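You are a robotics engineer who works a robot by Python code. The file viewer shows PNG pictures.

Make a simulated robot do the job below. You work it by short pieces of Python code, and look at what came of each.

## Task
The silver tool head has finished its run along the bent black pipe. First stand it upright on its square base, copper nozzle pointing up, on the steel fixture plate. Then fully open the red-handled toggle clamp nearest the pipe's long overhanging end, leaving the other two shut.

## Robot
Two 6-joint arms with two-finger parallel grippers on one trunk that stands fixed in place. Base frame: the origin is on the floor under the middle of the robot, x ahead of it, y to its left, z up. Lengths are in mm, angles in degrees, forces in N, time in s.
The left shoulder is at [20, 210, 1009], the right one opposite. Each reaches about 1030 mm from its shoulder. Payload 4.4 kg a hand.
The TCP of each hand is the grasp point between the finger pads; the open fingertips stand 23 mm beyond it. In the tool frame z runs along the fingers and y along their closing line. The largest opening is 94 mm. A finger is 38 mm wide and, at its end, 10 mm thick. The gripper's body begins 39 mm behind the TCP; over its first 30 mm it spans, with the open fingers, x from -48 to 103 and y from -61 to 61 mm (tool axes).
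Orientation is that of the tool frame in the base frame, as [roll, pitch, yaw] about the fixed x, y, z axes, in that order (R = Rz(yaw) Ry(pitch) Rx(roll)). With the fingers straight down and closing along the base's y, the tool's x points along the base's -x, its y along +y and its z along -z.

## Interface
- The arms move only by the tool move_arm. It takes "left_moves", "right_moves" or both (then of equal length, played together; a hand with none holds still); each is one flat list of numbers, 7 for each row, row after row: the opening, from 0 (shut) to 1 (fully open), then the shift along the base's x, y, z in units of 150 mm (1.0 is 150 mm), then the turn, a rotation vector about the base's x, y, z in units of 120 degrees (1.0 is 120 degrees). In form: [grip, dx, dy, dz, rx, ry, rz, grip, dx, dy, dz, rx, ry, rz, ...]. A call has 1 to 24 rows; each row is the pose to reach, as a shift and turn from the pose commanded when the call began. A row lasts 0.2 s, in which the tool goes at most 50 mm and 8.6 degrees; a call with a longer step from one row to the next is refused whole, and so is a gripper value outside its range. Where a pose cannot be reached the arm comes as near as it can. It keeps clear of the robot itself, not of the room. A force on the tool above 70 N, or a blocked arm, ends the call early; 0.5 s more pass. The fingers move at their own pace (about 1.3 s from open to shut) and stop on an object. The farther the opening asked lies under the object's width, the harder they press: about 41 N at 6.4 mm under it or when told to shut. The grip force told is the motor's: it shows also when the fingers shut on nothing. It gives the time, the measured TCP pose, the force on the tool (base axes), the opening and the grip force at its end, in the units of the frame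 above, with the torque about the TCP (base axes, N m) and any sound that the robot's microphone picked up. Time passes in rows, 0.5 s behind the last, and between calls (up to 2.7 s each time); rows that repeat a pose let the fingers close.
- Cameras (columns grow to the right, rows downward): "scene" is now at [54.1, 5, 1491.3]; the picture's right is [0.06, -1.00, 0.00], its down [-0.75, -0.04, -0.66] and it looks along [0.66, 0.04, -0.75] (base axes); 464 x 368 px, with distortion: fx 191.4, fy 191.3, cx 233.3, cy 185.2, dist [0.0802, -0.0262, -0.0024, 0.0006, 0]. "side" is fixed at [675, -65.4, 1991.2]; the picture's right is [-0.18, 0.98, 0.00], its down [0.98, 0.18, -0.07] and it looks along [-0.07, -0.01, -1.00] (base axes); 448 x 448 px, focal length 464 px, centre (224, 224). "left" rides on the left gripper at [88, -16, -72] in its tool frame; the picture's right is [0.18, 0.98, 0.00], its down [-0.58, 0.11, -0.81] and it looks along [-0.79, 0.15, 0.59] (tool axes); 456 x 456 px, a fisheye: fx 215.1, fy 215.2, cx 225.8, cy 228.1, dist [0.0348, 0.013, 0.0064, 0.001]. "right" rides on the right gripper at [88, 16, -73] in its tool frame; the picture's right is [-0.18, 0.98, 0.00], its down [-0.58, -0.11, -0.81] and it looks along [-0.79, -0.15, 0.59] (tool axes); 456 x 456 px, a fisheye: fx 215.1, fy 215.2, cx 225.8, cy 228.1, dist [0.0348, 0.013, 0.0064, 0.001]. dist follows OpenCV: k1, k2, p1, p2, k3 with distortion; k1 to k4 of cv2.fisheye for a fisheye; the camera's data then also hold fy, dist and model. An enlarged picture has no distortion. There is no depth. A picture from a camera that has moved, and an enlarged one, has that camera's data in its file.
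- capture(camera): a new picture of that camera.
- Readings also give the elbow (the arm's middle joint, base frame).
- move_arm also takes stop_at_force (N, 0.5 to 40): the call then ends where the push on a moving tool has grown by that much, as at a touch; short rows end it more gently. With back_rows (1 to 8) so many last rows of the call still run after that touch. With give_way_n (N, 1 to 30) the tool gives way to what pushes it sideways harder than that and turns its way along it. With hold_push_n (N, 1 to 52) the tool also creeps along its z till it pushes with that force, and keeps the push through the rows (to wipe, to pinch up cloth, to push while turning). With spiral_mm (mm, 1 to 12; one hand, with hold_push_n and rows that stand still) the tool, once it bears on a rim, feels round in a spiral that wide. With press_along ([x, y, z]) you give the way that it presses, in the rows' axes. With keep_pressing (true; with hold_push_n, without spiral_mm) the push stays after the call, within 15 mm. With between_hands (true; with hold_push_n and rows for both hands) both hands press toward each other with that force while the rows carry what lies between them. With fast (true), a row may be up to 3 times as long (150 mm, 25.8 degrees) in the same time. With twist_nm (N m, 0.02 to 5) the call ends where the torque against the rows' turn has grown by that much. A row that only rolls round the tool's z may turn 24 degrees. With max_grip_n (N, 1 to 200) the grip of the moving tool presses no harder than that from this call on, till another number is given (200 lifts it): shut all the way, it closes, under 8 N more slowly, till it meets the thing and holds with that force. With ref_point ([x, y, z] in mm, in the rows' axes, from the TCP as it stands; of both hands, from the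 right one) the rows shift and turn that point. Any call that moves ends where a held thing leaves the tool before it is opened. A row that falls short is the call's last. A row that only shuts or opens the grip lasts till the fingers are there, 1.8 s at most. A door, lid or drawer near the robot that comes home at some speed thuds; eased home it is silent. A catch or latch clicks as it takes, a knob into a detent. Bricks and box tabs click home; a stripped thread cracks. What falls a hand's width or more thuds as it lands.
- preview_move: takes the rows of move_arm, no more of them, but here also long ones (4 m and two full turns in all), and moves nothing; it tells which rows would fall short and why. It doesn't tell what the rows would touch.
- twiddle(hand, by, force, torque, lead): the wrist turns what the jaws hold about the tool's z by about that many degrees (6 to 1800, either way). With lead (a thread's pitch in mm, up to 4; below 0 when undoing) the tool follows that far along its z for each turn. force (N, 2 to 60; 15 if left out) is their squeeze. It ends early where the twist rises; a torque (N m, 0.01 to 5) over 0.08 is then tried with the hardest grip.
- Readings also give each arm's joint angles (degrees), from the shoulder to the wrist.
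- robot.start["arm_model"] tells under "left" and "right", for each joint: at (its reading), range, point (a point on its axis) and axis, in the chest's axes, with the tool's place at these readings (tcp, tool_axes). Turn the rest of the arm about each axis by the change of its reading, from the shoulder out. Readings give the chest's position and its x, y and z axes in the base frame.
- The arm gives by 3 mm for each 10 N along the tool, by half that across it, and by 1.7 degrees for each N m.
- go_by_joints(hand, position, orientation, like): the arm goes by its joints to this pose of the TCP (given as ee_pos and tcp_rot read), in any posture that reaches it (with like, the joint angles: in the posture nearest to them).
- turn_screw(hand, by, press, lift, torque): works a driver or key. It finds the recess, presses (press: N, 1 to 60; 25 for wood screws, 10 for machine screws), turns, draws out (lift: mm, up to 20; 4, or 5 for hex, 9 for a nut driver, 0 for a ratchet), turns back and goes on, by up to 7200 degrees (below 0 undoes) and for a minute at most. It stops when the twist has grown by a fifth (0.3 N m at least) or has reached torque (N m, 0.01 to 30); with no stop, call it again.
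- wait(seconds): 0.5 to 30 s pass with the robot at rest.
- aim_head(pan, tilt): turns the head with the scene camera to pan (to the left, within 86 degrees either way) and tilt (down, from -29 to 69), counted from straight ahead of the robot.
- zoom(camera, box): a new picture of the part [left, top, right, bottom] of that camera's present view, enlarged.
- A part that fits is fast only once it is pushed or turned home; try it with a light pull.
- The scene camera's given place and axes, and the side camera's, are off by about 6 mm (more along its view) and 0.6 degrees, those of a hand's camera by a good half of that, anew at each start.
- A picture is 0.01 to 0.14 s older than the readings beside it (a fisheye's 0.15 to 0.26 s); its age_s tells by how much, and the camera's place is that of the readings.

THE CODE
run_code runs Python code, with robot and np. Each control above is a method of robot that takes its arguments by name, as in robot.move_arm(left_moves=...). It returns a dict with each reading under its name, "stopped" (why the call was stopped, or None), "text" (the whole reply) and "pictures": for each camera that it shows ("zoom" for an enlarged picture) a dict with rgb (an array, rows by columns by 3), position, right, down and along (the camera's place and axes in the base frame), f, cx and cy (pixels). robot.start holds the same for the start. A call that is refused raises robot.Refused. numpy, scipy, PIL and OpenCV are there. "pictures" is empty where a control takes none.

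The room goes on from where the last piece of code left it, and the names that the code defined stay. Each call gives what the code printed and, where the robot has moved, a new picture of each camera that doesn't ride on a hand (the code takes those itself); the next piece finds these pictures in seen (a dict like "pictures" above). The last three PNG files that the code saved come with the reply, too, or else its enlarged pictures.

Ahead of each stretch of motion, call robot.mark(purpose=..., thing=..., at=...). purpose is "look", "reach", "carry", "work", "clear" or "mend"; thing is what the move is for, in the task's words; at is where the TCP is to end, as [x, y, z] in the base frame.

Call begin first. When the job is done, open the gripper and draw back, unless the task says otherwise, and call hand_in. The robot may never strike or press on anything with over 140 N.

Request:
begin()

```text
The code runs in /workdir/runs/start0.
time: 0.0
left_ee_pos: [654.7, 223.3, 1234.9]
left_tcp_rot: [-180.0, 0.0, 180.0]
left_force: [0.0, -1.0, 0.2]
left_wrist_torque: [0.02, 0.0, 0.01]
left_gripper_width: 94.0
left_finger_force: 0.0
left_joint angles: [-17.2, 29.7, 0.0, 70.6, -19.2, 86.1, 19.6]
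left_elbow: [275.2, 266.5, 1397.6]
right_ee_pos: [645.1, -272.1, 1207.4]
right_tcp_rot: [180.0, 0.0, 180.0]
right_force: [0.1, 0.1, 0.1]
right_wrist_torque: [0.05, 0.04, -0.02]
right_gripper_width: 94.0
right_finger_force: 0.0
right_joint angles: [-12.5, 27.2, 0.0, 76.1, -19.8, 81.7, 16.3]
right_elbow: [265.4, -293.4, 1400.6]
chest position: [0.4, 0.4, 1009.3]
chest axes: [[1.0, 0.0, 0.0], [0.0, 1.0, 0.0], [0.0, 0.0, 1.0]]
head pan, tilt: [3.4, 48.8]
at 0 s; pictures: scene, side
```

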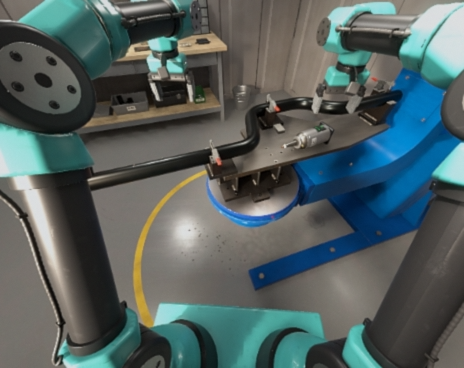

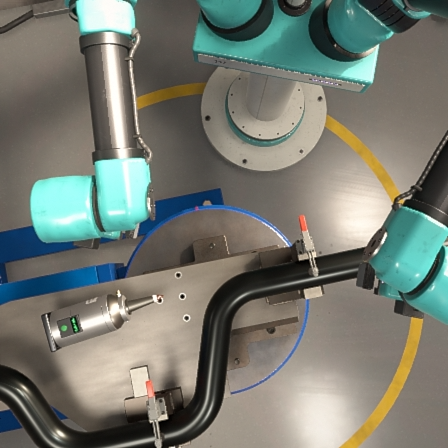

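```python
from PIL import Image
import cv2, json
def save(p,name,scale=1):
    im=Image.fromarray(p['rgb'])
    if scale!=1: im=im.resize((int(im.width*scale),int(im.height*scale)),Image.LANCZOS)
    im.save(name)
def info(p): return {k:(np.round(v,4).tolist() if not isinstance(v,str) else v) for k,v in p.items() if k!='rgb'}
print(robot.start.keys())
print(robot.start['arm_model'])
for k,p in robot.start['pictures'].items(): print(k,info(p))
z1=robot.zoom(camera='side',box=[30,250,180,400])['pictures']['zoom']; print(info(z1), z1['rgb'].shape)
z2=robot.zoom(camera='side',box=[260,200,370,310])['pictures']['zoom']; print(info(z2))
z3=robot.zoom(camera='scene',box=[180,70,400,240])['pictures']['zoom']; print(info(z3))
save(z1,'z1.png',2);save(z2,'z2.png',2);save(z3,'z3.png',2)
```

```text
dict_keys(['stopped', 'text', 'time', 'left_ee_pos', 'left_tcp_rot', 'left_force', 'left_wrist_torque', 'left_gripper_width', 'left_finger_force', 'left_joint angles', 'left_elbow', 'right_ee_pos', 'right_tcp_rot', 'right_force', 'right_wrist_torque', 'right_gripper_width', 'right_finger_force', 'right_joint angles', 'right_elbow', 'chest position', 'chest axes', 'head pan, tilt', 'pictures', 'arm_model'])
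{'left': {'at': [-17.16, 29.68, 0.0, 70.6, -19.2, 86.05, 19.59], 'range': [[-129.0, 129.0], [-84.0, 118.0], [0.0, 0.0], [2.0, 147.0], [-164.0, 164.0], [-115.0, 115.0], [-172.0, 172.0]], 'point': [[20.0, 148.4, -167.7], [20.0, 209.6, 0.0], [86.4, 232.2, 121.5], [275.2, 267.9, 389.6], [393.7, 240.2, 420.2], [654.1, 222.6, 403.0], [654.2, 222.7, 333.0]], 'axis': [[0.0, 0.3429, 0.9394], [0.295, 0.8976, -0.3276], [0.0, 0.0, 0.0], [0.295, 0.8976, -0.3276], [-0.9402, 0.3339, 0.0681], [0.3347, 0.9423, 0.0004], [-0.0009, -0.0002, 1.0]], 'slides': [False, False, False, False, False, False, False], 'tcp': [654.3, 222.7, 226.0], 'tool_axes': [[-1.0, -0.0007, -0.0009], [-0.0007, 1.0, 0.0002], [0.0009, 0.0002, -1.0]]}, 'right': {'at': [-12.51, 27.24, 0.0, 76.13, -19.78, 81.67, 16.27], 'range': [[-129.0, 129.0], [-84.0, 118.0], [0.0, 0.0], [2.0, 147.0], [-164.0, 164.0], [-115.0, 115.0], [-172.0, 172.0]], 'point': [[20.0, -148.4, -167.7], [20.0, -209.6, 0.0], [82.7, -239.3, 121.9], [264.5, -294.8, 391.5], [386.4, -273.7, 412.5], [645.4, -271.7, 376.1], [645.4, -271.7, 306.1]], 'axis': [[0.0, 0.3429, -0.9394], [-0.2166, 0.9171, 0.3348], [0.0, 0.0, 0.0], [-0.2166, 0.9171, 0.3348], [0.9498, 0.2772, -0.1449], [-0.2802, 0.96, -0.0001], [0.0, -0.0001, -1.0]], 'slides': [False, False, False, False, False, False, False], 'tcp': [645.4, -271.7, 199.1], 'tool_axes': [[-1.0, 0.0001, 0.0], [0.0001, 1.0, -0.0001], [0.0, -0.0001, -1.0]]}}
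scene {'position': [54.1, 5.0, 1491.3], 'right': [0.059, -0.9983, 0.0], 'down': [-0.7516, -0.0444, -0.6581], 'along': [0.657, 0.0388, -0.7529], 'f': 191.4, 'cx': 233.3, 'cy': 185.2, 'fy': 191.3, 'dist': [0.0802, -0.0262, -0.0024, 0.0006, 0.0], 'model': 'radial', 'age_s': 0.124}
right {'position': [557.9, -255.6, 1279.5], 'right': [0.1843, 0.9829, 0.0011], 'down': [0.5809, -0.1099, 0.8065], 'along': [0.7928, -0.1481, -0.5912], 'f': 215.1, 'cx': 225.8, 'cy': 228.1, 'fy': 215.2, 'dist': [0.0348, 0.013, 0.0064, 0.001], 'model': 'fisheye', 'age_s': 0.196}
left {'position': [567.0, 205.0, 1307.0], 'right': [-0.1852, 0.9827, 0.0006], 'down': [0.581, 0.109, 0.8066], 'along': [0.7926, 0.1497, -0.5911], 'f': 215.1, 'cx': 225.8, 'cy': 228.1, 'fy': 215.2, 'dist': [0.0348, 0.013, 0.0064, 0.001], 'model': 'fisheye', 'age_s': 0.16}
side {'position': [675.0, -65.4, 1991.2], 'right': [-0.181, 0.9835, 0.0], 'down': [0.9808, 0.1805, -0.0734], 'along': [-0.0722, -0.0133, -0.9973], 'f': 463.6, 'cx': 224.0, 'cy': 224.0, 'age_s': 0.139}
{'position': [675.0, -65.4, 1991.2], 'right': [-0.181, 0.9835, 0.0], 'down': [0.9808, 0.1805, -0.0734], 'along': [-0.0722, -0.0133, -0.9973], 'f': 1384.7, 'cx': 579.4, 'cy': -77.7, 'age_s': 0.139} (448, 448, 3)
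{'position': [675.0, -65.4, 1991.2], 'right': [-0.181, 0.9835, 0.0], 'down': [0.9808, 0.1805, -0.0734], 'along': [-0.0722, -0.0133, -0.9973], 'f': 1888.2, 'cx': -146.6, 'cy': 97.7, 'age_s': 0.139}
{'position': [54.1, 5.0, 1491.3], 'right': [0.059, -0.9983, 0.0], 'down': [-0.7516, -0.0444, -0.6581], 'along': [0.657, 0.0388, -0.7529], 'f': 418.4, 'cx': 115.5, 'cy': 249.4, 'age_s': 0.124}
at 0 s; pictures: z1.png, z2.png, z3.png
```

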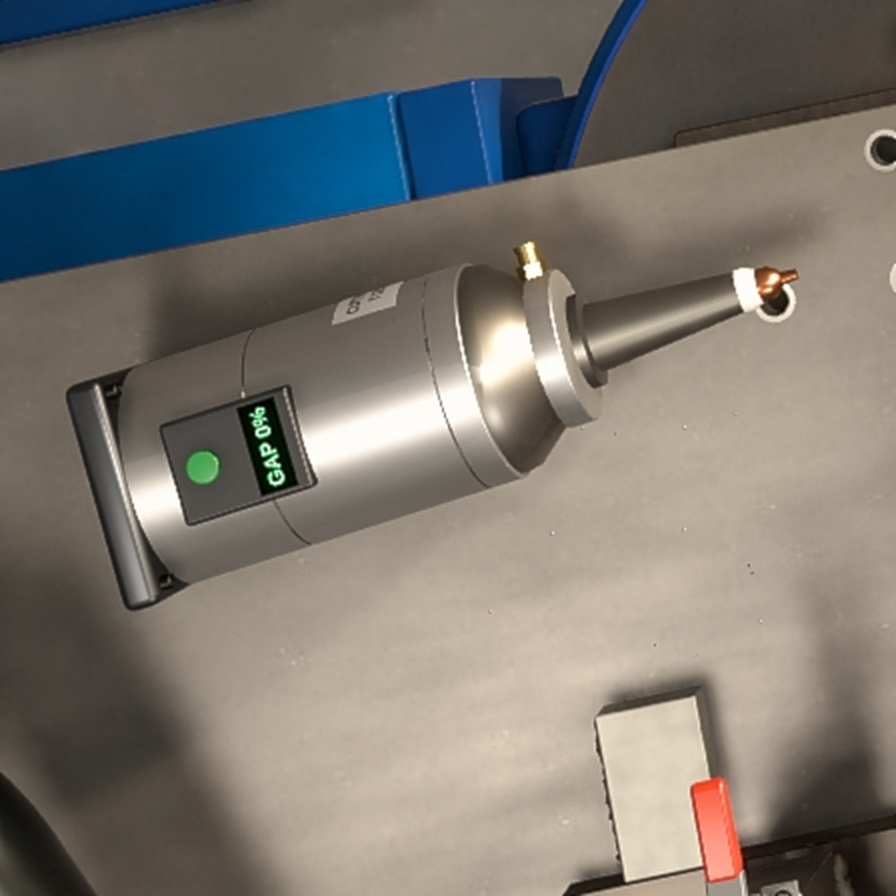

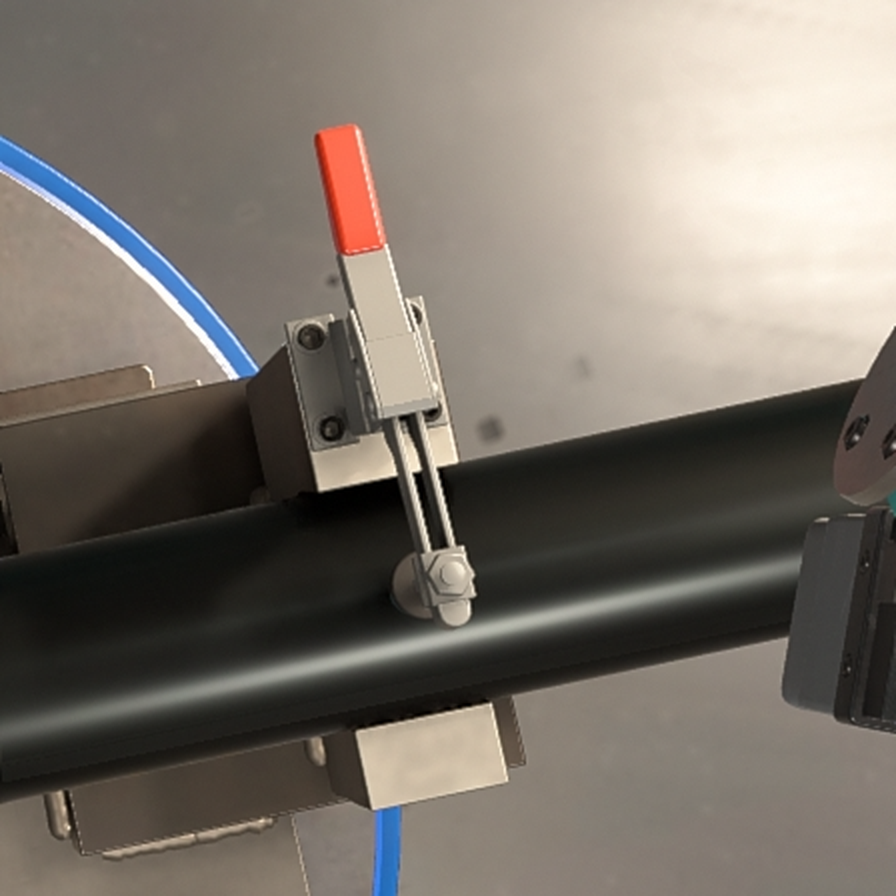

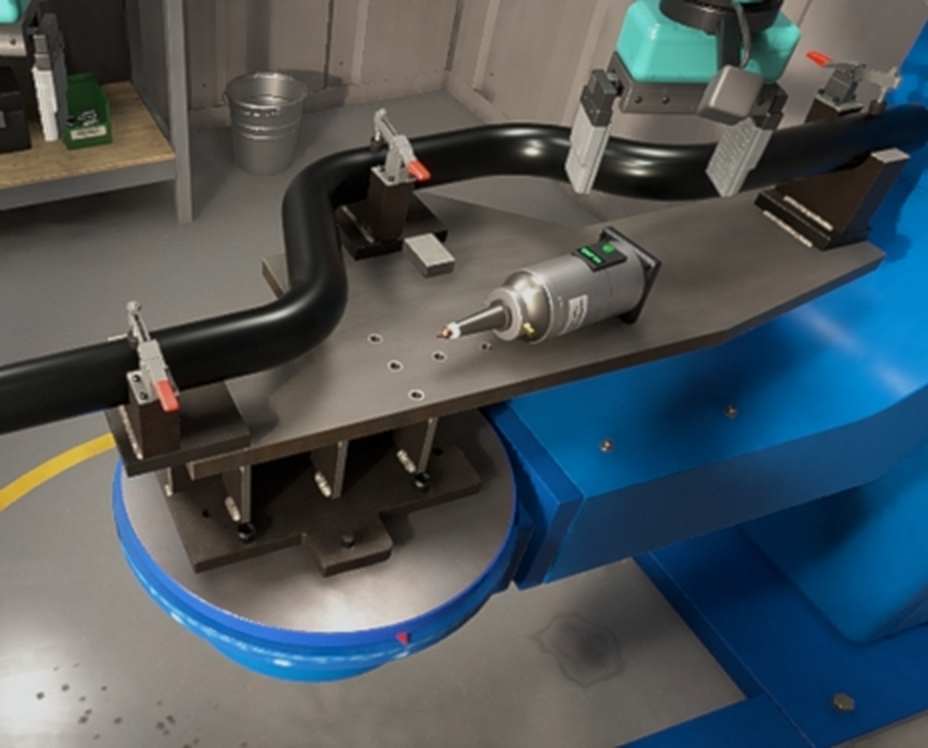

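```python
pr=robot.capture(camera='right')['pictures']['right']; pl=robot.capture(camera='left')['pictures']['left']
save(pr,'r.png',2); save(pl,'l.png',2)
z4=robot.zoom(camera='scene',box=[265,100,345,170])['pictures']['zoom']; print(info(z4),z4['rgb'].shape)
save(z4,'z4.png',2)
```

```text
{'position': [54.1, 5.0, 1491.3], 'right': [0.059, -0.9983, 0.0], 'down': [-0.7516, -0.0444, -0.6581], 'along': [0.657, 0.0388, -0.7529], 'f': 1039.2, 'cx': -148.2, 'cy': 453.6, 'age_s': 0.124} (374, 464, 3)
at 0 s; pictures: r.png, l.png, z4.png
```

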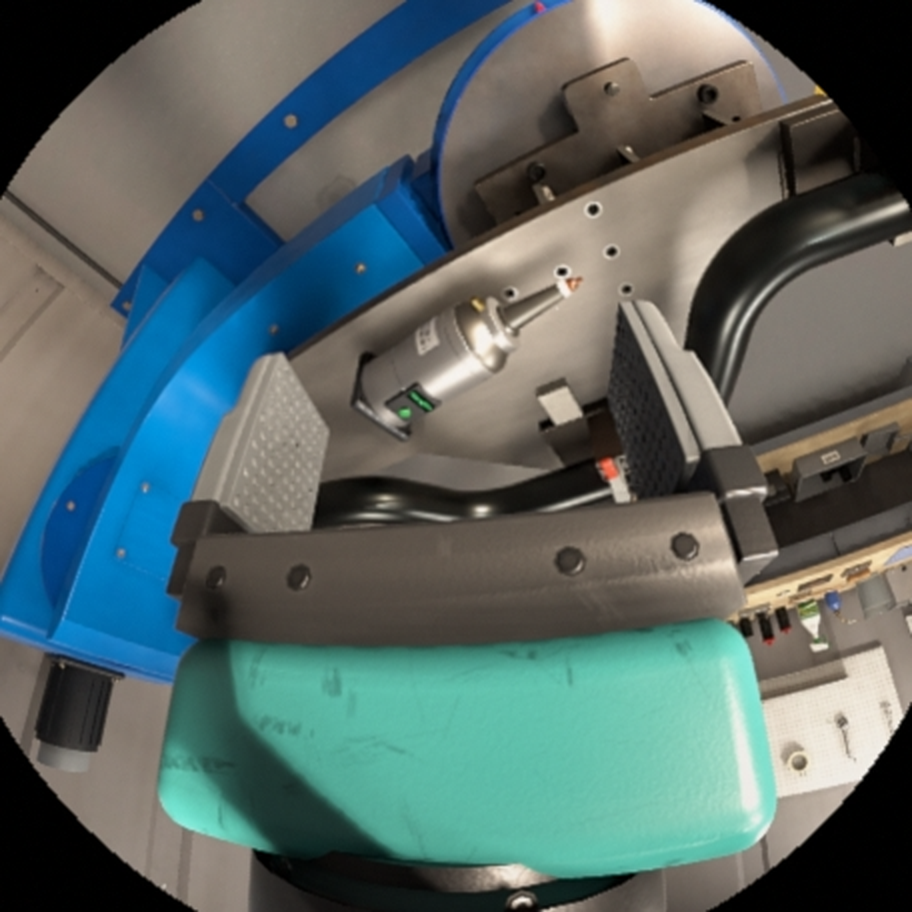

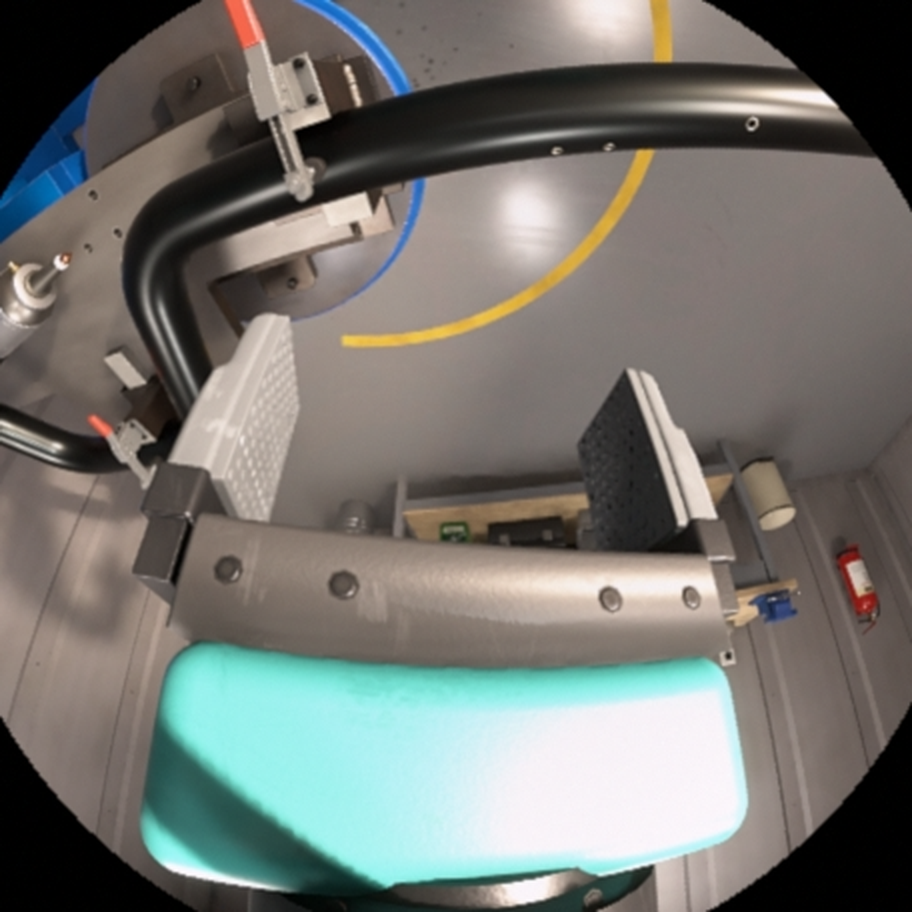

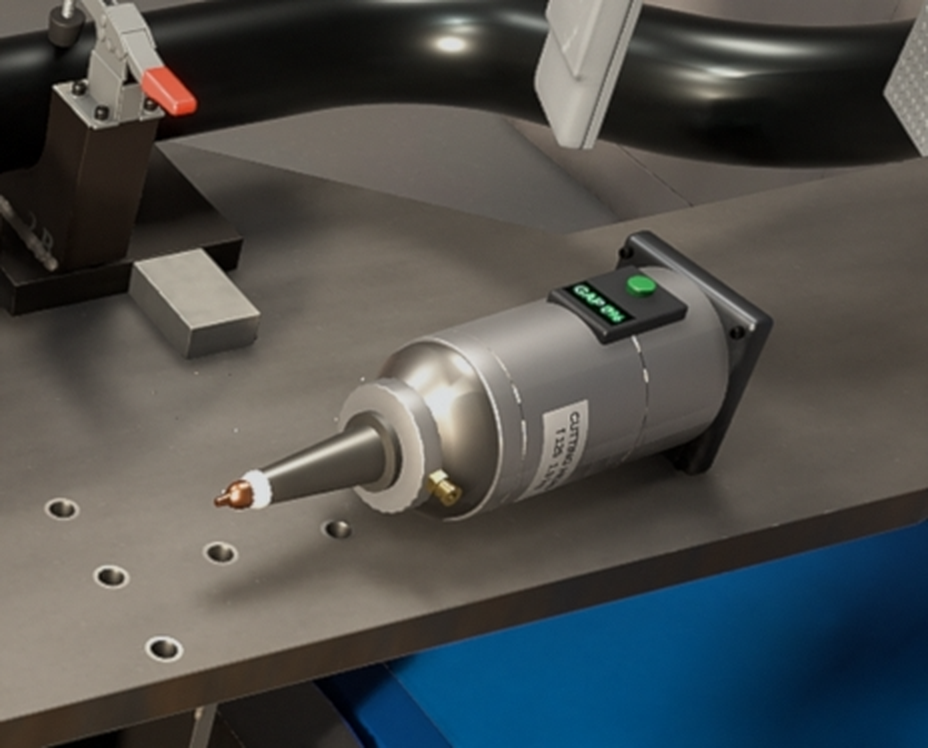

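```python
z5=robot.zoom(camera='right',box=[165,85,325,235])['pictures']['zoom']; print(info(z5),z5['rgb'].shape)
save(z5,'z5.png',2)
z6=robot.zoom(camera='left',box=[90,0,200,115])['pictures']['zoom']; print(info(z6),z6['rgb'].shape)
save(z6,'z6.png',2)
z7=robot.zoom(camera='scene',box=[190,130,245,185])['pictures']['zoom']; print(info(z7),z7['rgb'].shape)
save(z7,'z7.png',2)
```

```text
{'position': [557.9, -255.6, 1279.5], 'right': [0.1843, 0.9829, 0.0011], 'down': [0.5809, -0.1099, 0.8065], 'along': [0.7928, -0.1481, -0.5912], 'f': 503.5, 'cx': 168.1, 'cy': 426.6, 'age_s': 0.196} (456, 456, 3)
{'position': [567.0, 205.0, 1307.0], 'right': [-0.1852, 0.9827, 0.0006], 'down': [0.581, 0.109, 0.8066], 'along': [0.7926, 0.1497, -0.5911], 'f': 226.5, 'cx': 485.5, 'cy': 485.5, 'age_s': 0.16} (456, 456, 3)
{'position': [54.1, 5.0, 1491.3], 'right': [0.059, -0.9983, 0.0], 'down': [-0.7516, -0.0444, -0.6581], 'along': [0.657, 0.0388, -0.7529], 'f': 1310.5, 'cx': 339.7, 'cy': 374.7, 'age_s': 0.124} (374, 464, 3)
at 0 s; pictures: z5.png, z6.png, z7.png
```

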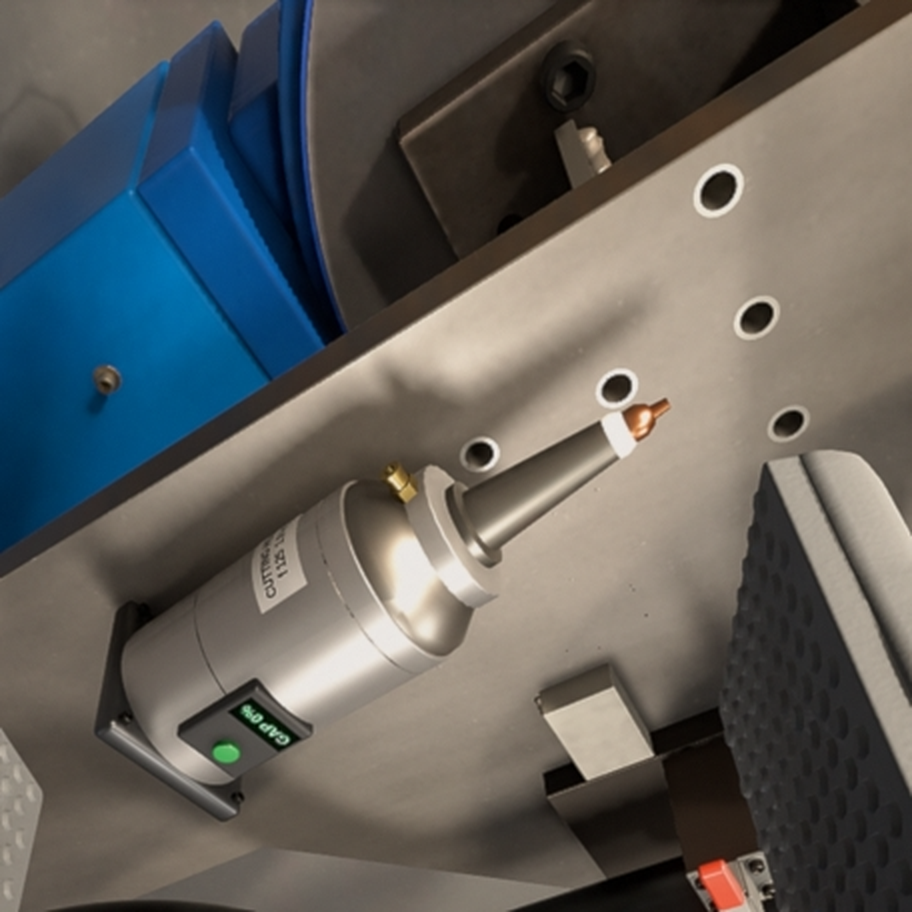

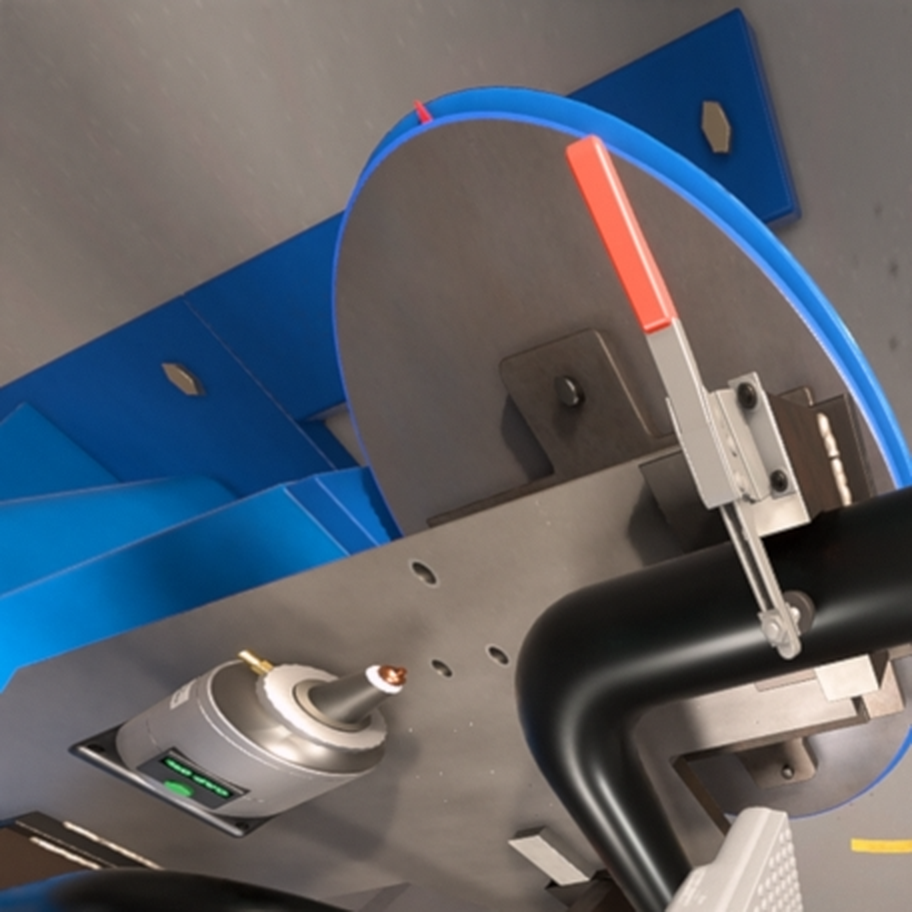

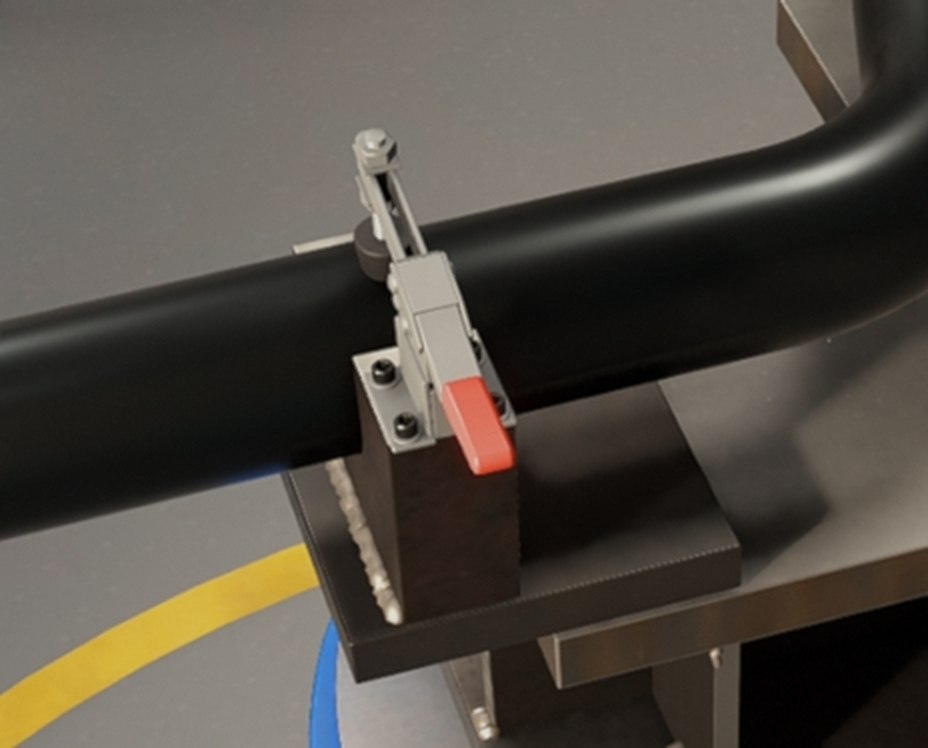

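```python
z8=robot.zoom(camera='side',box=[130,255,210,335])['pictures']['zoom']; print(info(z8),z8['rgb'].shape)
save(z8,'z8.png',2)
z9=robot.zoom(camera='scene',box=[360,70,405,106])['pictures']['zoom']; print(info(z9),z9['rgb'].shape)
save(z9,'z9.png',2)
z10=robot.zoom(camera='left',box=[30,165,110,255])['pictures']['zoom']; print(info(z10),z10['rgb'].shape)
save(z10,'z10.png',2)
```

```text
{'position': [675.0, -65.4, 1991.2], 'right': [-0.181, 0.9835, 0.0], 'down': [0.9808, 0.1805, -0.0734], 'along': [-0.0722, -0.0133, -0.9973], 'f': 2596.2, 'cx': 526.4, 'cy': -173.6, 'age_s': 0.139} (448, 448, 3)
{'position': [54.1, 5.0, 1491.3], 'right': [0.059, -0.9983, 0.0], 'down': [-0.7516, -0.0444, -0.6581], 'along': [0.657, 0.0388, -0.7529], 'f': 2057.2, 'cx': -1293.5, 'cy': 1178.5, 'age_s': 0.124} (374, 464, 3)
{'position': [567.0, 205.0, 1307.0], 'right': [-0.1852, 0.9827, 0.0006], 'down': [0.581, 0.109, 0.8066], 'along': [0.7926, 0.1497, -0.5911], 'f': 699.5, 'cx': 868.7, 'cy': 309.8, 'age_s': 0.16} (456, 456, 3)
at 0 s; pictures: z8.png, z9.png, z10.png
```

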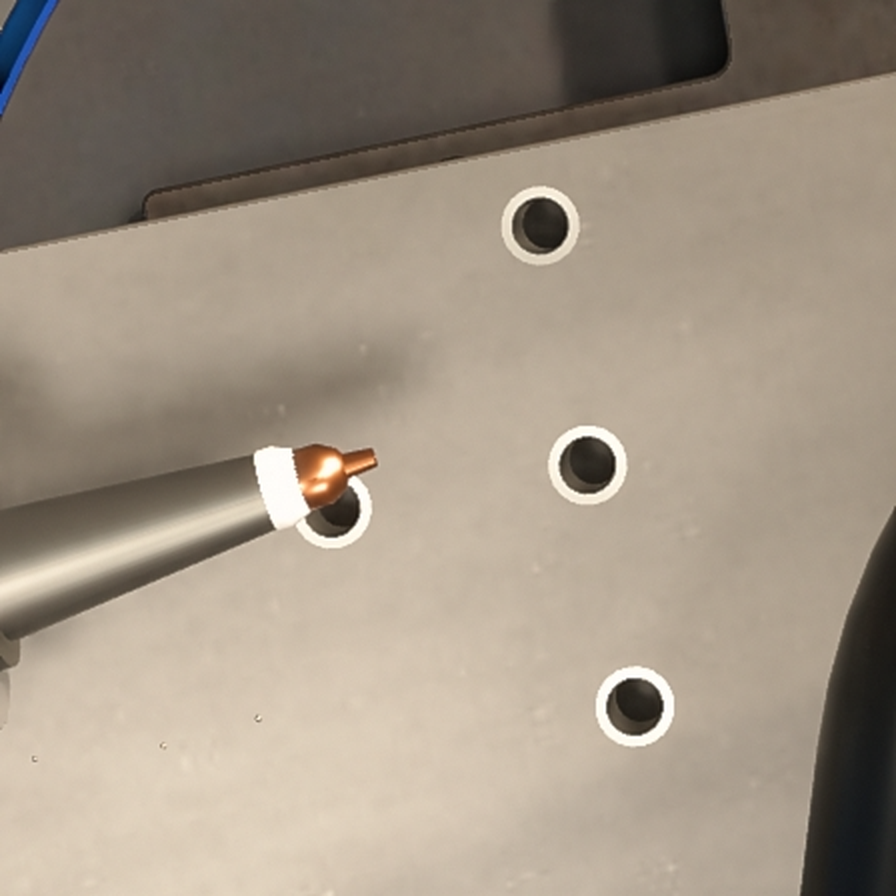

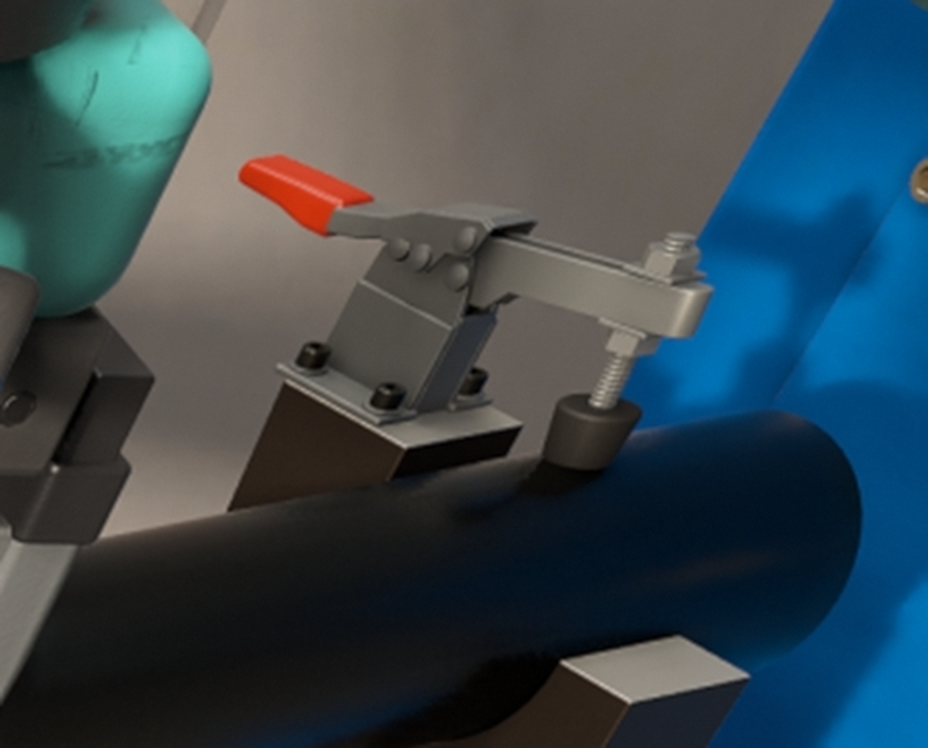

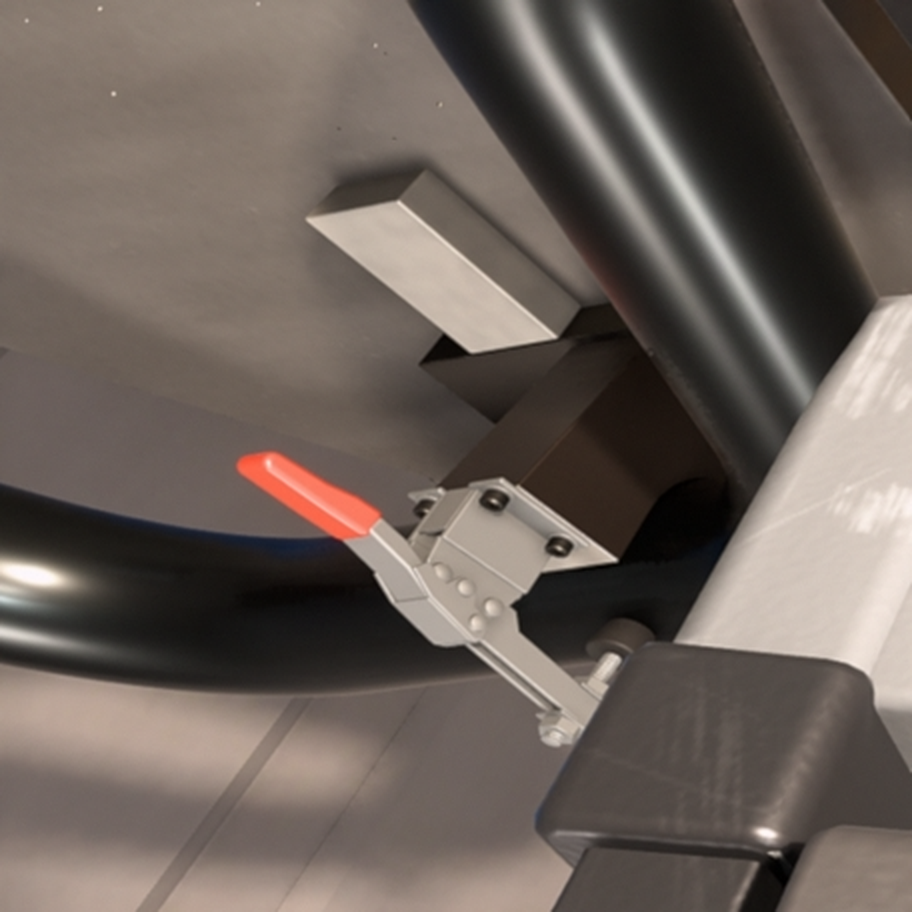

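```python
from scipy.spatial.transform import Rotation as Rot
from scipy.optimize import least_squares
Z={'z1':(z1,'side'),'z2':(z2,'side'),'z8':(z8,'side'),'z3':(z3,'scene'),'z4':(z4,'scene'),'z7':(z7,'scene'),'z9':(z9,'scene'),'z5':(z5,'right'),'z6':(z6,'left'),'z10':(z10,'left')}
obs={
'H1':{'z8':(540,225),'z5':(718,190),'z4':(164,649),'z6':(424,573)},
'H2':{'z8':(587,464),'z5':(756,317),'z4':(111,576),'z6':(497,655)},
'H3':{'z8':(635,706),'z5':(788,423),'z4':(61,508)},
'H4':{'z8':(332,509),'z5':(616,387),'z4':(220,552),'z6':(441,667)},
'H5':{'z5':(480,454),'z4':(337,529)},
'tip':{'z8':(376,457),'z5':(668,404),'z4':(217,502),'z6':(402,675)},
'btn':{'z1':(202,467),'z5':(226,752),'z4':(641,284),'z6':(178,790)},
'b1':{'z1':(596,717),'z5':(543,713),'z4':(259,313),'z10':(307,219)},
'b2':{'z1':(696,696),'z5':(612,686),'z4':(191,328),'z10':(399,202)},
'scr':{'z2':(452,573),'z7':(373,137),'z6':(773,629)},
'bolt1':{'z7':(405,422),'z6':(747,395)},
'bolt2':{'z7':(383,368),'z6':(778,482)},
'redA':{'z2':(385,247),'z7':(445,383),'z6':(669,320)},
'redB':{'z2':(340,254),'z7':(481,377),'z6':(644,330)},
'capA':{'z2':(435,397),'z7':(396,263),'z6':(734,498)},
'capB':{'z2':(381,407),'z7':(443,252),'z6':(707,507)},
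}
cams=['side','scene','right','left']
corr={c:np.zeros(6) for c in cams}
def camRT(p,c,corr):
    R=np.array([p['right'],p['down'],p['along']],float).T
    U,_,Vt=np.linalg.svd(R);R=U@Vt
    d=corr[c]
    return R@Rot.from_rotvec(np.radians(d[3:])).as_matrix(), np.array(p['position'])+R@d[:3]
def proj(n,X,cr=None):
    p,c=Z[n];R,t=camRT(p,c,cr or corr); q=(np.asarray(X)-t)@R
    return 2*np.stack([p['f']*q[...,0]/q[...,2]+p['cx'],p['f']*q[...,1]/q[...,2]+p['cy']],-1)
def ray(n,uv,cr=None):
    p,c=Z[n];R,t=camRT(p,c,cr or corr)
    d=R@np.array([(uv[0]/2-p['cx'])/p['f'],(uv[1]/2-p['cy'])/p['f'],1]);return t,d/np.linalg.norm(d)
def tri(o):
    A=np.zeros((3,3));b=np.zeros(3);rs=[ray(n,uv) for n,uv in o.items()]
    for t,d in rs:
        M=np.eye(3)-np.outer(d,d);A+=M;b+=M@t
    X=np.linalg.solve(A,b)
    return X,[round(float(np.linalg.norm(np.cross(X-t,d))),1) for t,d in rs]
def onz(n,uv,z):
    t,d=ray(n,uv);return t+d*(z-t[2])/d[2]
for k,o in obs.items():
    X,e=tri(o);print(k,X.round(1),e)
def bundle(obs):
    names=list(obs)
    x0=np.concatenate([np.zeros(24)]+[tri(obs[k])[0] for k in names])
    def res(x):
        cr={c:x[6*i:6*i+6] for i,c in enumerate(cams)};r=[]
        for c in cams:
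            s=1 if c in('side','scene') else 0.55
            r+=list(cr[c]/(s*np.array([3.5,3.5,6,.35,.35,.35])))
        P={k:x[24+3*i:27+3*i] for i,k in enumerate(names)}
        for k in names:
            for n,uv in obs[k].items():
                t,d=ray(n,uv,cr); r+=list(np.cross(P[k]-t,d)/0.5)
        hz=np.array([P[k][2] for k in names if k[0]=='H']); r+=list((hz-hz.mean())/0.3)
        return np.array(r)
    s=least_squares(res,x0)
    for i,c in enumerate(cams): corr[c]=s.x[6*i:6*i+6];print(c,corr[c].round(2))
    for k in names:
        X,e=tri(obs[k]);print(k,X.round(1),e)
bundle(obs)
```

```text
H1 [ 729.2 -156.2  894. ] [9.1, 6.6, 5.2, 1.7]
H2 [ 776.3 -137.2  894. ] [9.1, 6.7, 5.4, 1.3]
H3 [ 824.3 -117.9  893.5] [8.9, 7.2, 5.2]
H4 [ 795.4 -187.7  893.3] [9.2, 6.9, 6.4, 2.0]
H5 [ 805.6 -237.3  901.6] [4.4, 4.4]
tip [ 779.8 -176.8  935.7] [8.0, 6.7, 5.0, 1.5]
btn [ 883.2 -367.6  981.2] [8.8, 6.0, 8.7, 2.2]
b1 [ 962.  -222.2  909.3] [9.2, 7.3, 7.4, 1.4]
b2 [ 947.5 -186.8  909.6] [8.5, 6.7, 6.5, 1.0]
scr [ 664.2  125.2 1046.3] [3.8, 3.2, 2.7]
bolt1 [ 595.   114.5 1003.2] [1.4, 1.4]
bolt2 [ 618.4  123.5 1002.5] [1.1, 1.1]
redA [ 583.8   97.6 1026.6] [4.0, 2.2, 4.0]
redB [ 587.7   87.6 1025.6] [4.6, 2.9, 4.0]
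capA [ 621.7  114.4 1036.9] [2.7, 2.3, 1.5]
capB [ 626.8  102.  1036.8] [3.2, 2.5, 1.8]
side [ 0.68 -0.21  5.69  0.26  0.5  -0.26]
scene [ -3.35  -3.6  -13.18  -0.45   0.12   0.51]
right [ 0.2   1.79  1.07 -0.26  0.13 -0.02]
left [-0.91 -2.68  1.11 -0.06 -0.1  -0.04]
H1 [ 726.2 -153.6  895.6] [0.3, 0.3, 0.2, 0.4]
H2 [ 772.7 -134.5  896.4] [0.3, 0.1, 0.1, 0.4]
H3 [ 819.7 -115.2  896.5] [0.2, 0.1, 0.2]
H4 [ 791.3 -184.8  895.9] [0.4, 0.0, 0.6, 1.0]
H5 [ 810.8 -239.9  896. ] [0.1, 0.1]
tip [ 776.  -174.1  938.2] [0.7, 0.2, 1.3, 1.9]
btn [ 876.8 -363.1  984.6] [0.3, 0.2, 0.2, 0.1]
b1 [ 954.8 -218.7  913.8] [0.2, 0.4, 0.4, 0.1]
b2 [ 940.6 -183.6  914. ] [0.5, 0.4, 0.1, 0.2]
scr [ 658.3  127.8 1053.8] [0.6, 0.5, 0.7]
bolt1 [ 593.8  115.4 1005. ] [0.2, 0.2]
bolt2 [ 616.8  124.3 1004.7] [0.0, 0.0]
redA [ 580.   100.8 1032.3] [0.7, 0.3, 0.6]
redB [ 583.8   90.9 1031.2] [0.7, 0.4, 0.7]
capA [ 617.   117.3 1043.7] [0.9, 0.7, 1.3]
capB [ 622.   105.  1043.4] [0.8, 0.3, 0.9]
at 0 s; pictures: none, as the robot has not moved
```

```python
for k,o in {'c1':{'z1':(66,390),'z5':(95,730),'z4':(775,320),'z6':(68,749)},'c2':{'z1':(127,610),'z5':(226,821),'z4':(648,229),'z6':(241,838)},'brass':{'z1':(526,243),'z5':(391,466),'z4':(452,496),'z6':(241,654)}}.items():
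    X,e=tri(o);print(k,X.round(1),e)
# silhouette fit of cylinder
sil=[('z1',(250,331)),('z1',(430,274)),('z1',(310,544)),('z1',(488,487)),('z1',(150,363)),('z5',(194,594)),('z5',(313,508)),('z5',(420,672)),('z5',(330,718)),('z4',(462,327)),('z4',(540,300)),('z4',(620,466)),('z4',(505,505))]
tip=tri(obs['tip'])[0]
def res(x):
    P=np.array([x[0],-330,x[1]]);a=np.array([np.cos(x[2])*np.cos(x[3]),np.sin(x[2])*np.cos(x[3]),np.sin(x[3])]);r=[]
    for n,uv in sil:
        t,d=ray(n,uv);m=np.cross(d,a);m/=np.linalg.norm(m);r.append(abs((t-P)@m)-x[4])
    r+=list(np.cross(tip-P,a));return r
s=least_squares(res,[860,938,np.radians(118),0,40]);print(s.x,np.degrees(s.x[2:4]),np.round(s.fun,1))
x=s.x;P0=np.array([x[0],-330,x[1]]);ax=np.array([np.cos(x[2])*np.cos(x[3]),np.sin(x[2])*np.cos(x[3]),np.sin(x[3])]);rad=x[4]
```

```text
c1 [ 860.2 -418.7  977.1] [0.4, 0.5, 1.4, 1.9]
c2 [ 932.7 -380.4  977.2] [0.9, 1.4, 1.5, 1.6]
brass [ 783.  -275.5  938. ] [0.3, 0.8, 0.1, 0.6]
[8.58920445e+02 9.36931715e+02 2.06092971e+00 6.03154542e-03
 4.07180703e+01] [118.08257437   0.3455821 ] [ 0.3  0.4  0.2 -0.   0.1 -1.5 -0.4  0.4 -1.  -0.6  0.9  0.6  0.8 -0.1
 -0.1  0.3]
at 0 s; pictures: none, as the robot has not moved
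```

```python
from PIL import ImageDraw
ax=np.array([np.cos(np.radians(118)),np.sin(np.radians(118)),0]);sd=np.array([ax[1],-ax[0],0]);up=np.array([0,0,1.])
B=np.array([896.3,-399.6,936.8]); print('len',(tip-B)@ax, (tip-B)@sd, (P0-B)@sd,'btn',(tri(obs['btn'])[0]-B)@ax,'brass',(np.array([783,-275.5,938])-B)@np.array([ax,sd]).T)
def overlay(n,lines,name):
    p=Z[n][0];im=Image.fromarray(p['rgb']);im=im.resize((im.width*2,im.height*2),Image.LANCZOS);d=ImageDraw.Draw(im)
    for L in lines:
        uv=proj(n,np.array(L));d.line([tuple(q) for q in uv],fill=(255,0,255),width=1)
    im.save(name)
th=np.linspace(0,2*np.pi,50)
def ring(s,r): return [B+ax*s+r*(np.cos(t)*sd+np.sin(t)*up) for t in th]
def sq(s,h): return [B+ax*s+h*(a*sd+b*up) for a,b in [(1,1),(1,-1),(-1,-1),(-1,1),(1,1)]]
L=[sq(0,41),sq(10,41),ring(10,40),ring(57,40),ring(125,40),ring(140,40),ring(160,28),ring(170,28),[B,tip]]
for n in ['z1','z4','z5']: overlay(n,L,'o_'+n+'.png')
print('plate edge',[onz('z1',uv,896).round(0) for uv in [(0,281),(890,108)]])
print('plate outline',[onz('z3',uv,896).round(0) for uv in [(190,463),(722,334),(882,251),(868,240),(763,193),(597,230),(415,192),(264,260)]])
print('pipe', [onz('z3',uv,985).round(0) for uv in [(0,395),(300,325),(320,200),(500,152),(680,170),(830,145),(920,120)]])
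print('mid clamp tip',tri({'z1':(707,780),'z4':(183,103),'z10':(255,459)}))
```

```text
len 255.59465626928275 -0.31388744331752216 -0.3289669444457318 btn 41.38743594143176 brass [162.76492434 -41.77654133]
plate edge [array([ 839., -482.,  896.]), array([ 710., -155.,  896.])]
plate outline [array([615.,  80., 896.]), array([ 846., -513.,  896.]), array([1026., -772.,  896.]), array([1051., -766.,  896.]), array([1165., -673.,  896.]), array([1060., -421.,  896.]), array([1147., -191.,  896.]), array([971.,  16., 896.])]
pipe [array([609., 251., 985.]), array([724., -24., 985.]), array([963., -48., 985.]), array([1088., -278.,  985.]), array([1052., -491.,  985.]), array([1125., -701.,  985.]), array([1200., -848.,  985.])]
mid clamp tip (array([ 937.77718167, -160.36358651, 1030.85306004]), [0.8, 1.2, 1.0])
at 0 s; pictures: o_z1.png, o_z4.png, o_z5.png
```

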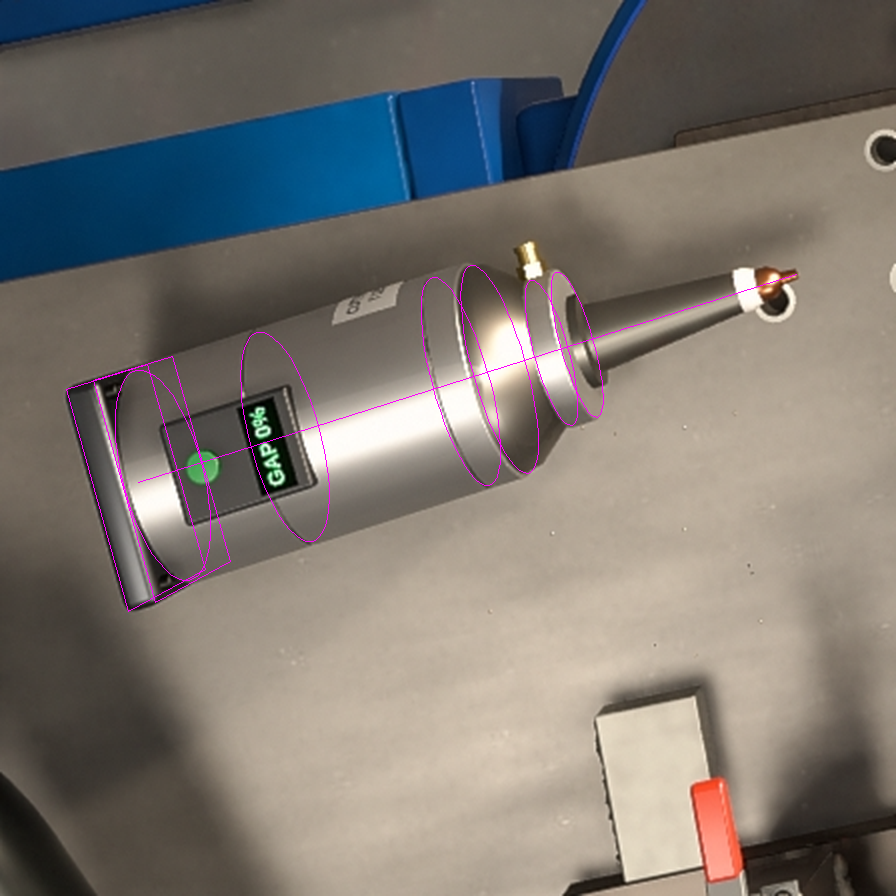

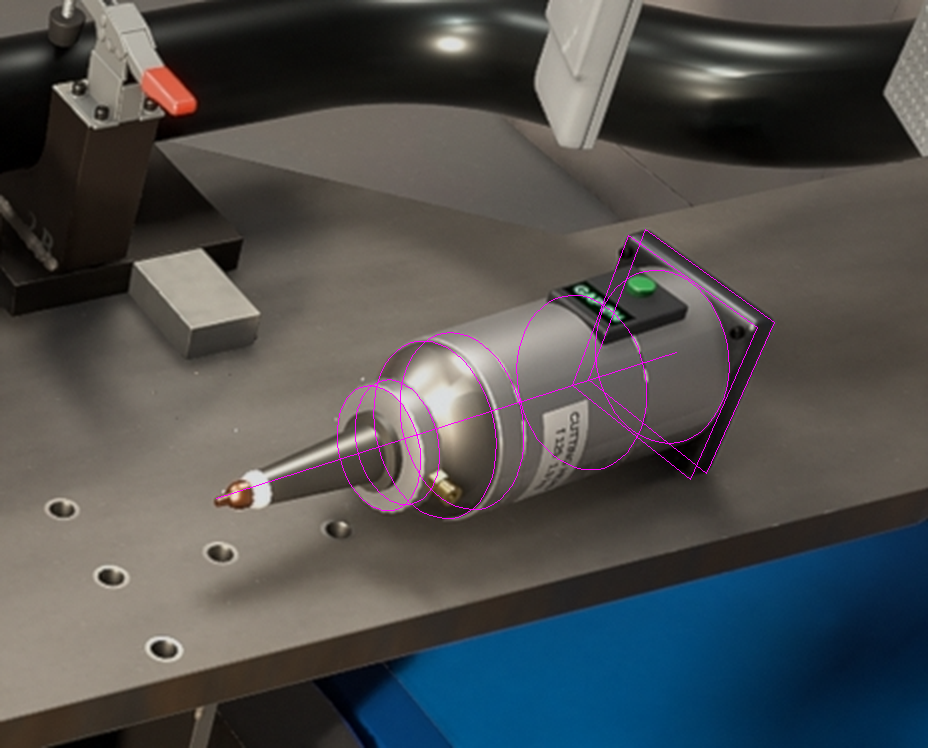

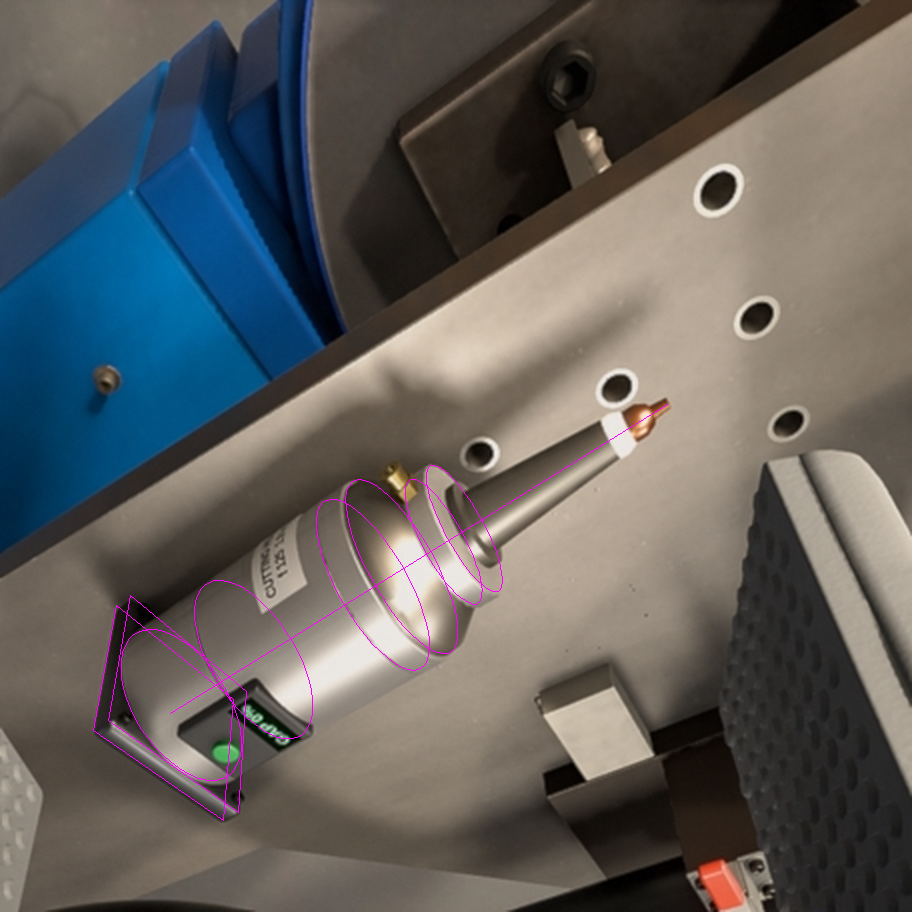

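```python
AM=robot.start['arm_model'];CH=np.array(robot.start['chest position'])
def fk(h,q,pts=False):
    m=AM[h];R=np.eye(3);t=np.zeros(3);P=[]
    for i in range(7):
        a=np.array(m['axis'][i]);p=np.array(m['point'][i]);P.append(R@p+t+CH)
        if np.linalg.norm(a)<.5: continue
        Ri=Rot.from_rotvec(a/np.linalg.norm(a)*np.radians(q[i]-m['at'][i])).as_matrix()
        t=R@(p-Ri@p)+t;R=R@Ri
    T=R@np.array(m['tcp'])+t+CH;RR=R@np.array(m['tool_axes']).T
    return (T,RR,P) if pts else (T,RR)
def ik(h,T,R,q0):
    idx=[0,1,3,4,5,6];rg=np.array(AM[h]['range'])[idx]
    def f(x):
        q=np.zeros(7);q[idx]=x;t,r=fk(h,q)
        return np.concatenate([t-T,300*Rot.from_matrix(r@R.T).as_rotvec()])
    s=least_squares(f,np.clip(np.array(q0,float)[idx],rg[:,0]+.01,rg[:,1]-.01),bounds=(rg[:,0],rg[:,1]))
    q=np.zeros(7);q[idx]=s.x;return q,np.linalg.norm(s.fun)
def Rv(a,deg): return Rot.from_rotvec(np.array(a,float)/np.linalg.norm(a)*np.radians(deg)).as_matrix()
def frame(x,z):
    z=z/np.linalg.norm(z);x=x-z*(x@z);x/=np.linalg.norm(x);return np.array([x,np.cross(z,x),z]).T
def slerp(R0,R1,u): return Rot.from_rotvec(u*Rot.from_matrix(R1@R0.T).as_rotvec()).as_matrix()@R0
q0=robot.start['right_joint angles'];T0,R0=fk('right',q0)
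np.set_printoptions(suppress=True,linewidth=150)
for sgn in (1,-1):
  for phi in (12,):
    zt=-(np.cos(np.radians(phi))*up+np.sin(np.radians(phi))*ax);Rg=frame(sgn*ax,zt);Tg=B+ax*95+up*10
    q=q0
    for u in np.linspace(0,1,11): q,e=ik('right',T0+(Tg-T0)*u,slerp(R0,Rg,u),q)
    print('sgn',sgn,'grasp',q.round(0),round(e,1));qg=q
    for yaw in (-30,-50,-70,-96,-120):
        D=Rv(up,yaw)@Rv(sd,90);Rp=D@Rg;Tp=np.array([872,-300,896])+D@(Tg-B);q=qg;em=0;m6=200
        for u in np.linspace(0,1,21):
            q,e=ik('right',Tg+(Tp-Tg)*u+up*70*np.sin(np.pi*u),slerp(Rg,Rp,u),q);em=max(em,e);m6=min(m6,abs(q[5]))
        P=fk('right',q,True)[2]
        print('   yaw',yaw,q.round(0),round(em,1),'min j6',round(m6),'wrist',P[5].round(0),'elbow',P[3].round(0),(D@ax).round(2))
z11=robot.zoom(camera='scene',box=[300,40,390,120])['pictures']['zoom'];Z['z11']=(z11,'scene');save(z11,'z11.png',2)
z12=robot.zoom(camera='scene',box=[130,35,215,115])['pictures']['zoom'];Z['z12']=(z12,'scene');save(z12,'z12.png',2)
z13=robot.zoom(camera='side',box=[330,200,448,325])['pictures']['zoom'];Z['z13']=(z13,'side');save(z13,'z13.png',2)
```

```text
sgn 1 grasp [ -2.  63.   0.  46. -33.  69.  74.] 0.0
   yaw -30 [ 14.  78.   0.   2.  59. 102.  92.] 45.8 min j6 69 wrist [ 820. -471. 1027.] elbow [ 472. -337. 1026.] [-0.  0.  1.]
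   yaw -50 [14. 68.  0. 24. 59. 80. 85.] 14.4 min j6 69 wrist [ 803. -470. 1028.] elbow [ 454. -362. 1102.] [-0.  0.  1.]
   yaw -70 [14. 56.  0. 51. 69. 53. 73.] 0.0 min j6 53 wrist [ 749. -436. 1028.] elbow [ 419. -380. 1189.] [0. 0. 1.]
   yaw -96 [ 13.  50.   0.  68. 102.  29.  46.] 0.0 min j6 27 wrist [ 702. -369. 1028.] elbow [ 393. -384. 1234.] [0. 0. 1.]
   yaw -120 [ 13.  49.   0.  83. 164.  31.  -8.] 9.7 min j6 6 wrist [ 689. -302. 1027.] elbow [ 390. -383. 1241.] [0. 0. 1.]
sgn -1 grasp [  -2.   63.    0.   46.  -33.   69. -106.] 0.0
   yaw -30 [ 14.  78.   0.   2.  59. 102. -88.] 45.8 min j6 69 wrist [ 820. -471. 1027.] elbow [ 472. -337. 1026.] [-0.  0.  1.]
   yaw -50 [ 14.  68.   0.  24.  59.  80. -95.] 14.5 min j6 69 wrist [ 803. -470. 1028.] elbow [ 454. -362. 1102.] [-0.  0.  1.]
   yaw -70 [  14.   56.    0.   51.   69.   53. -107.] 0.0 min j6 53 wrist [ 749. -436. 1028.] elbow [ 419. -380. 1189.] [0. 0. 1.]
   yaw -96 [  13.   50.    0.   68.  102.   29. -134.] 0.0 min j6 27 wrist [ 702. -369. 1028.] elbow [ 393. -384. 1234.] [0. 0. 1.]
   yaw -120 [  13.   49.    0.   77.  149.   25. -172.] 37.1 min j6 6 wrist [ 698. -324. 1034.] elbow [ 389. -387. 1239.] [0. 0. 1.]
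at 0 s; pictures: z11.png, z12.png, z13.png
```

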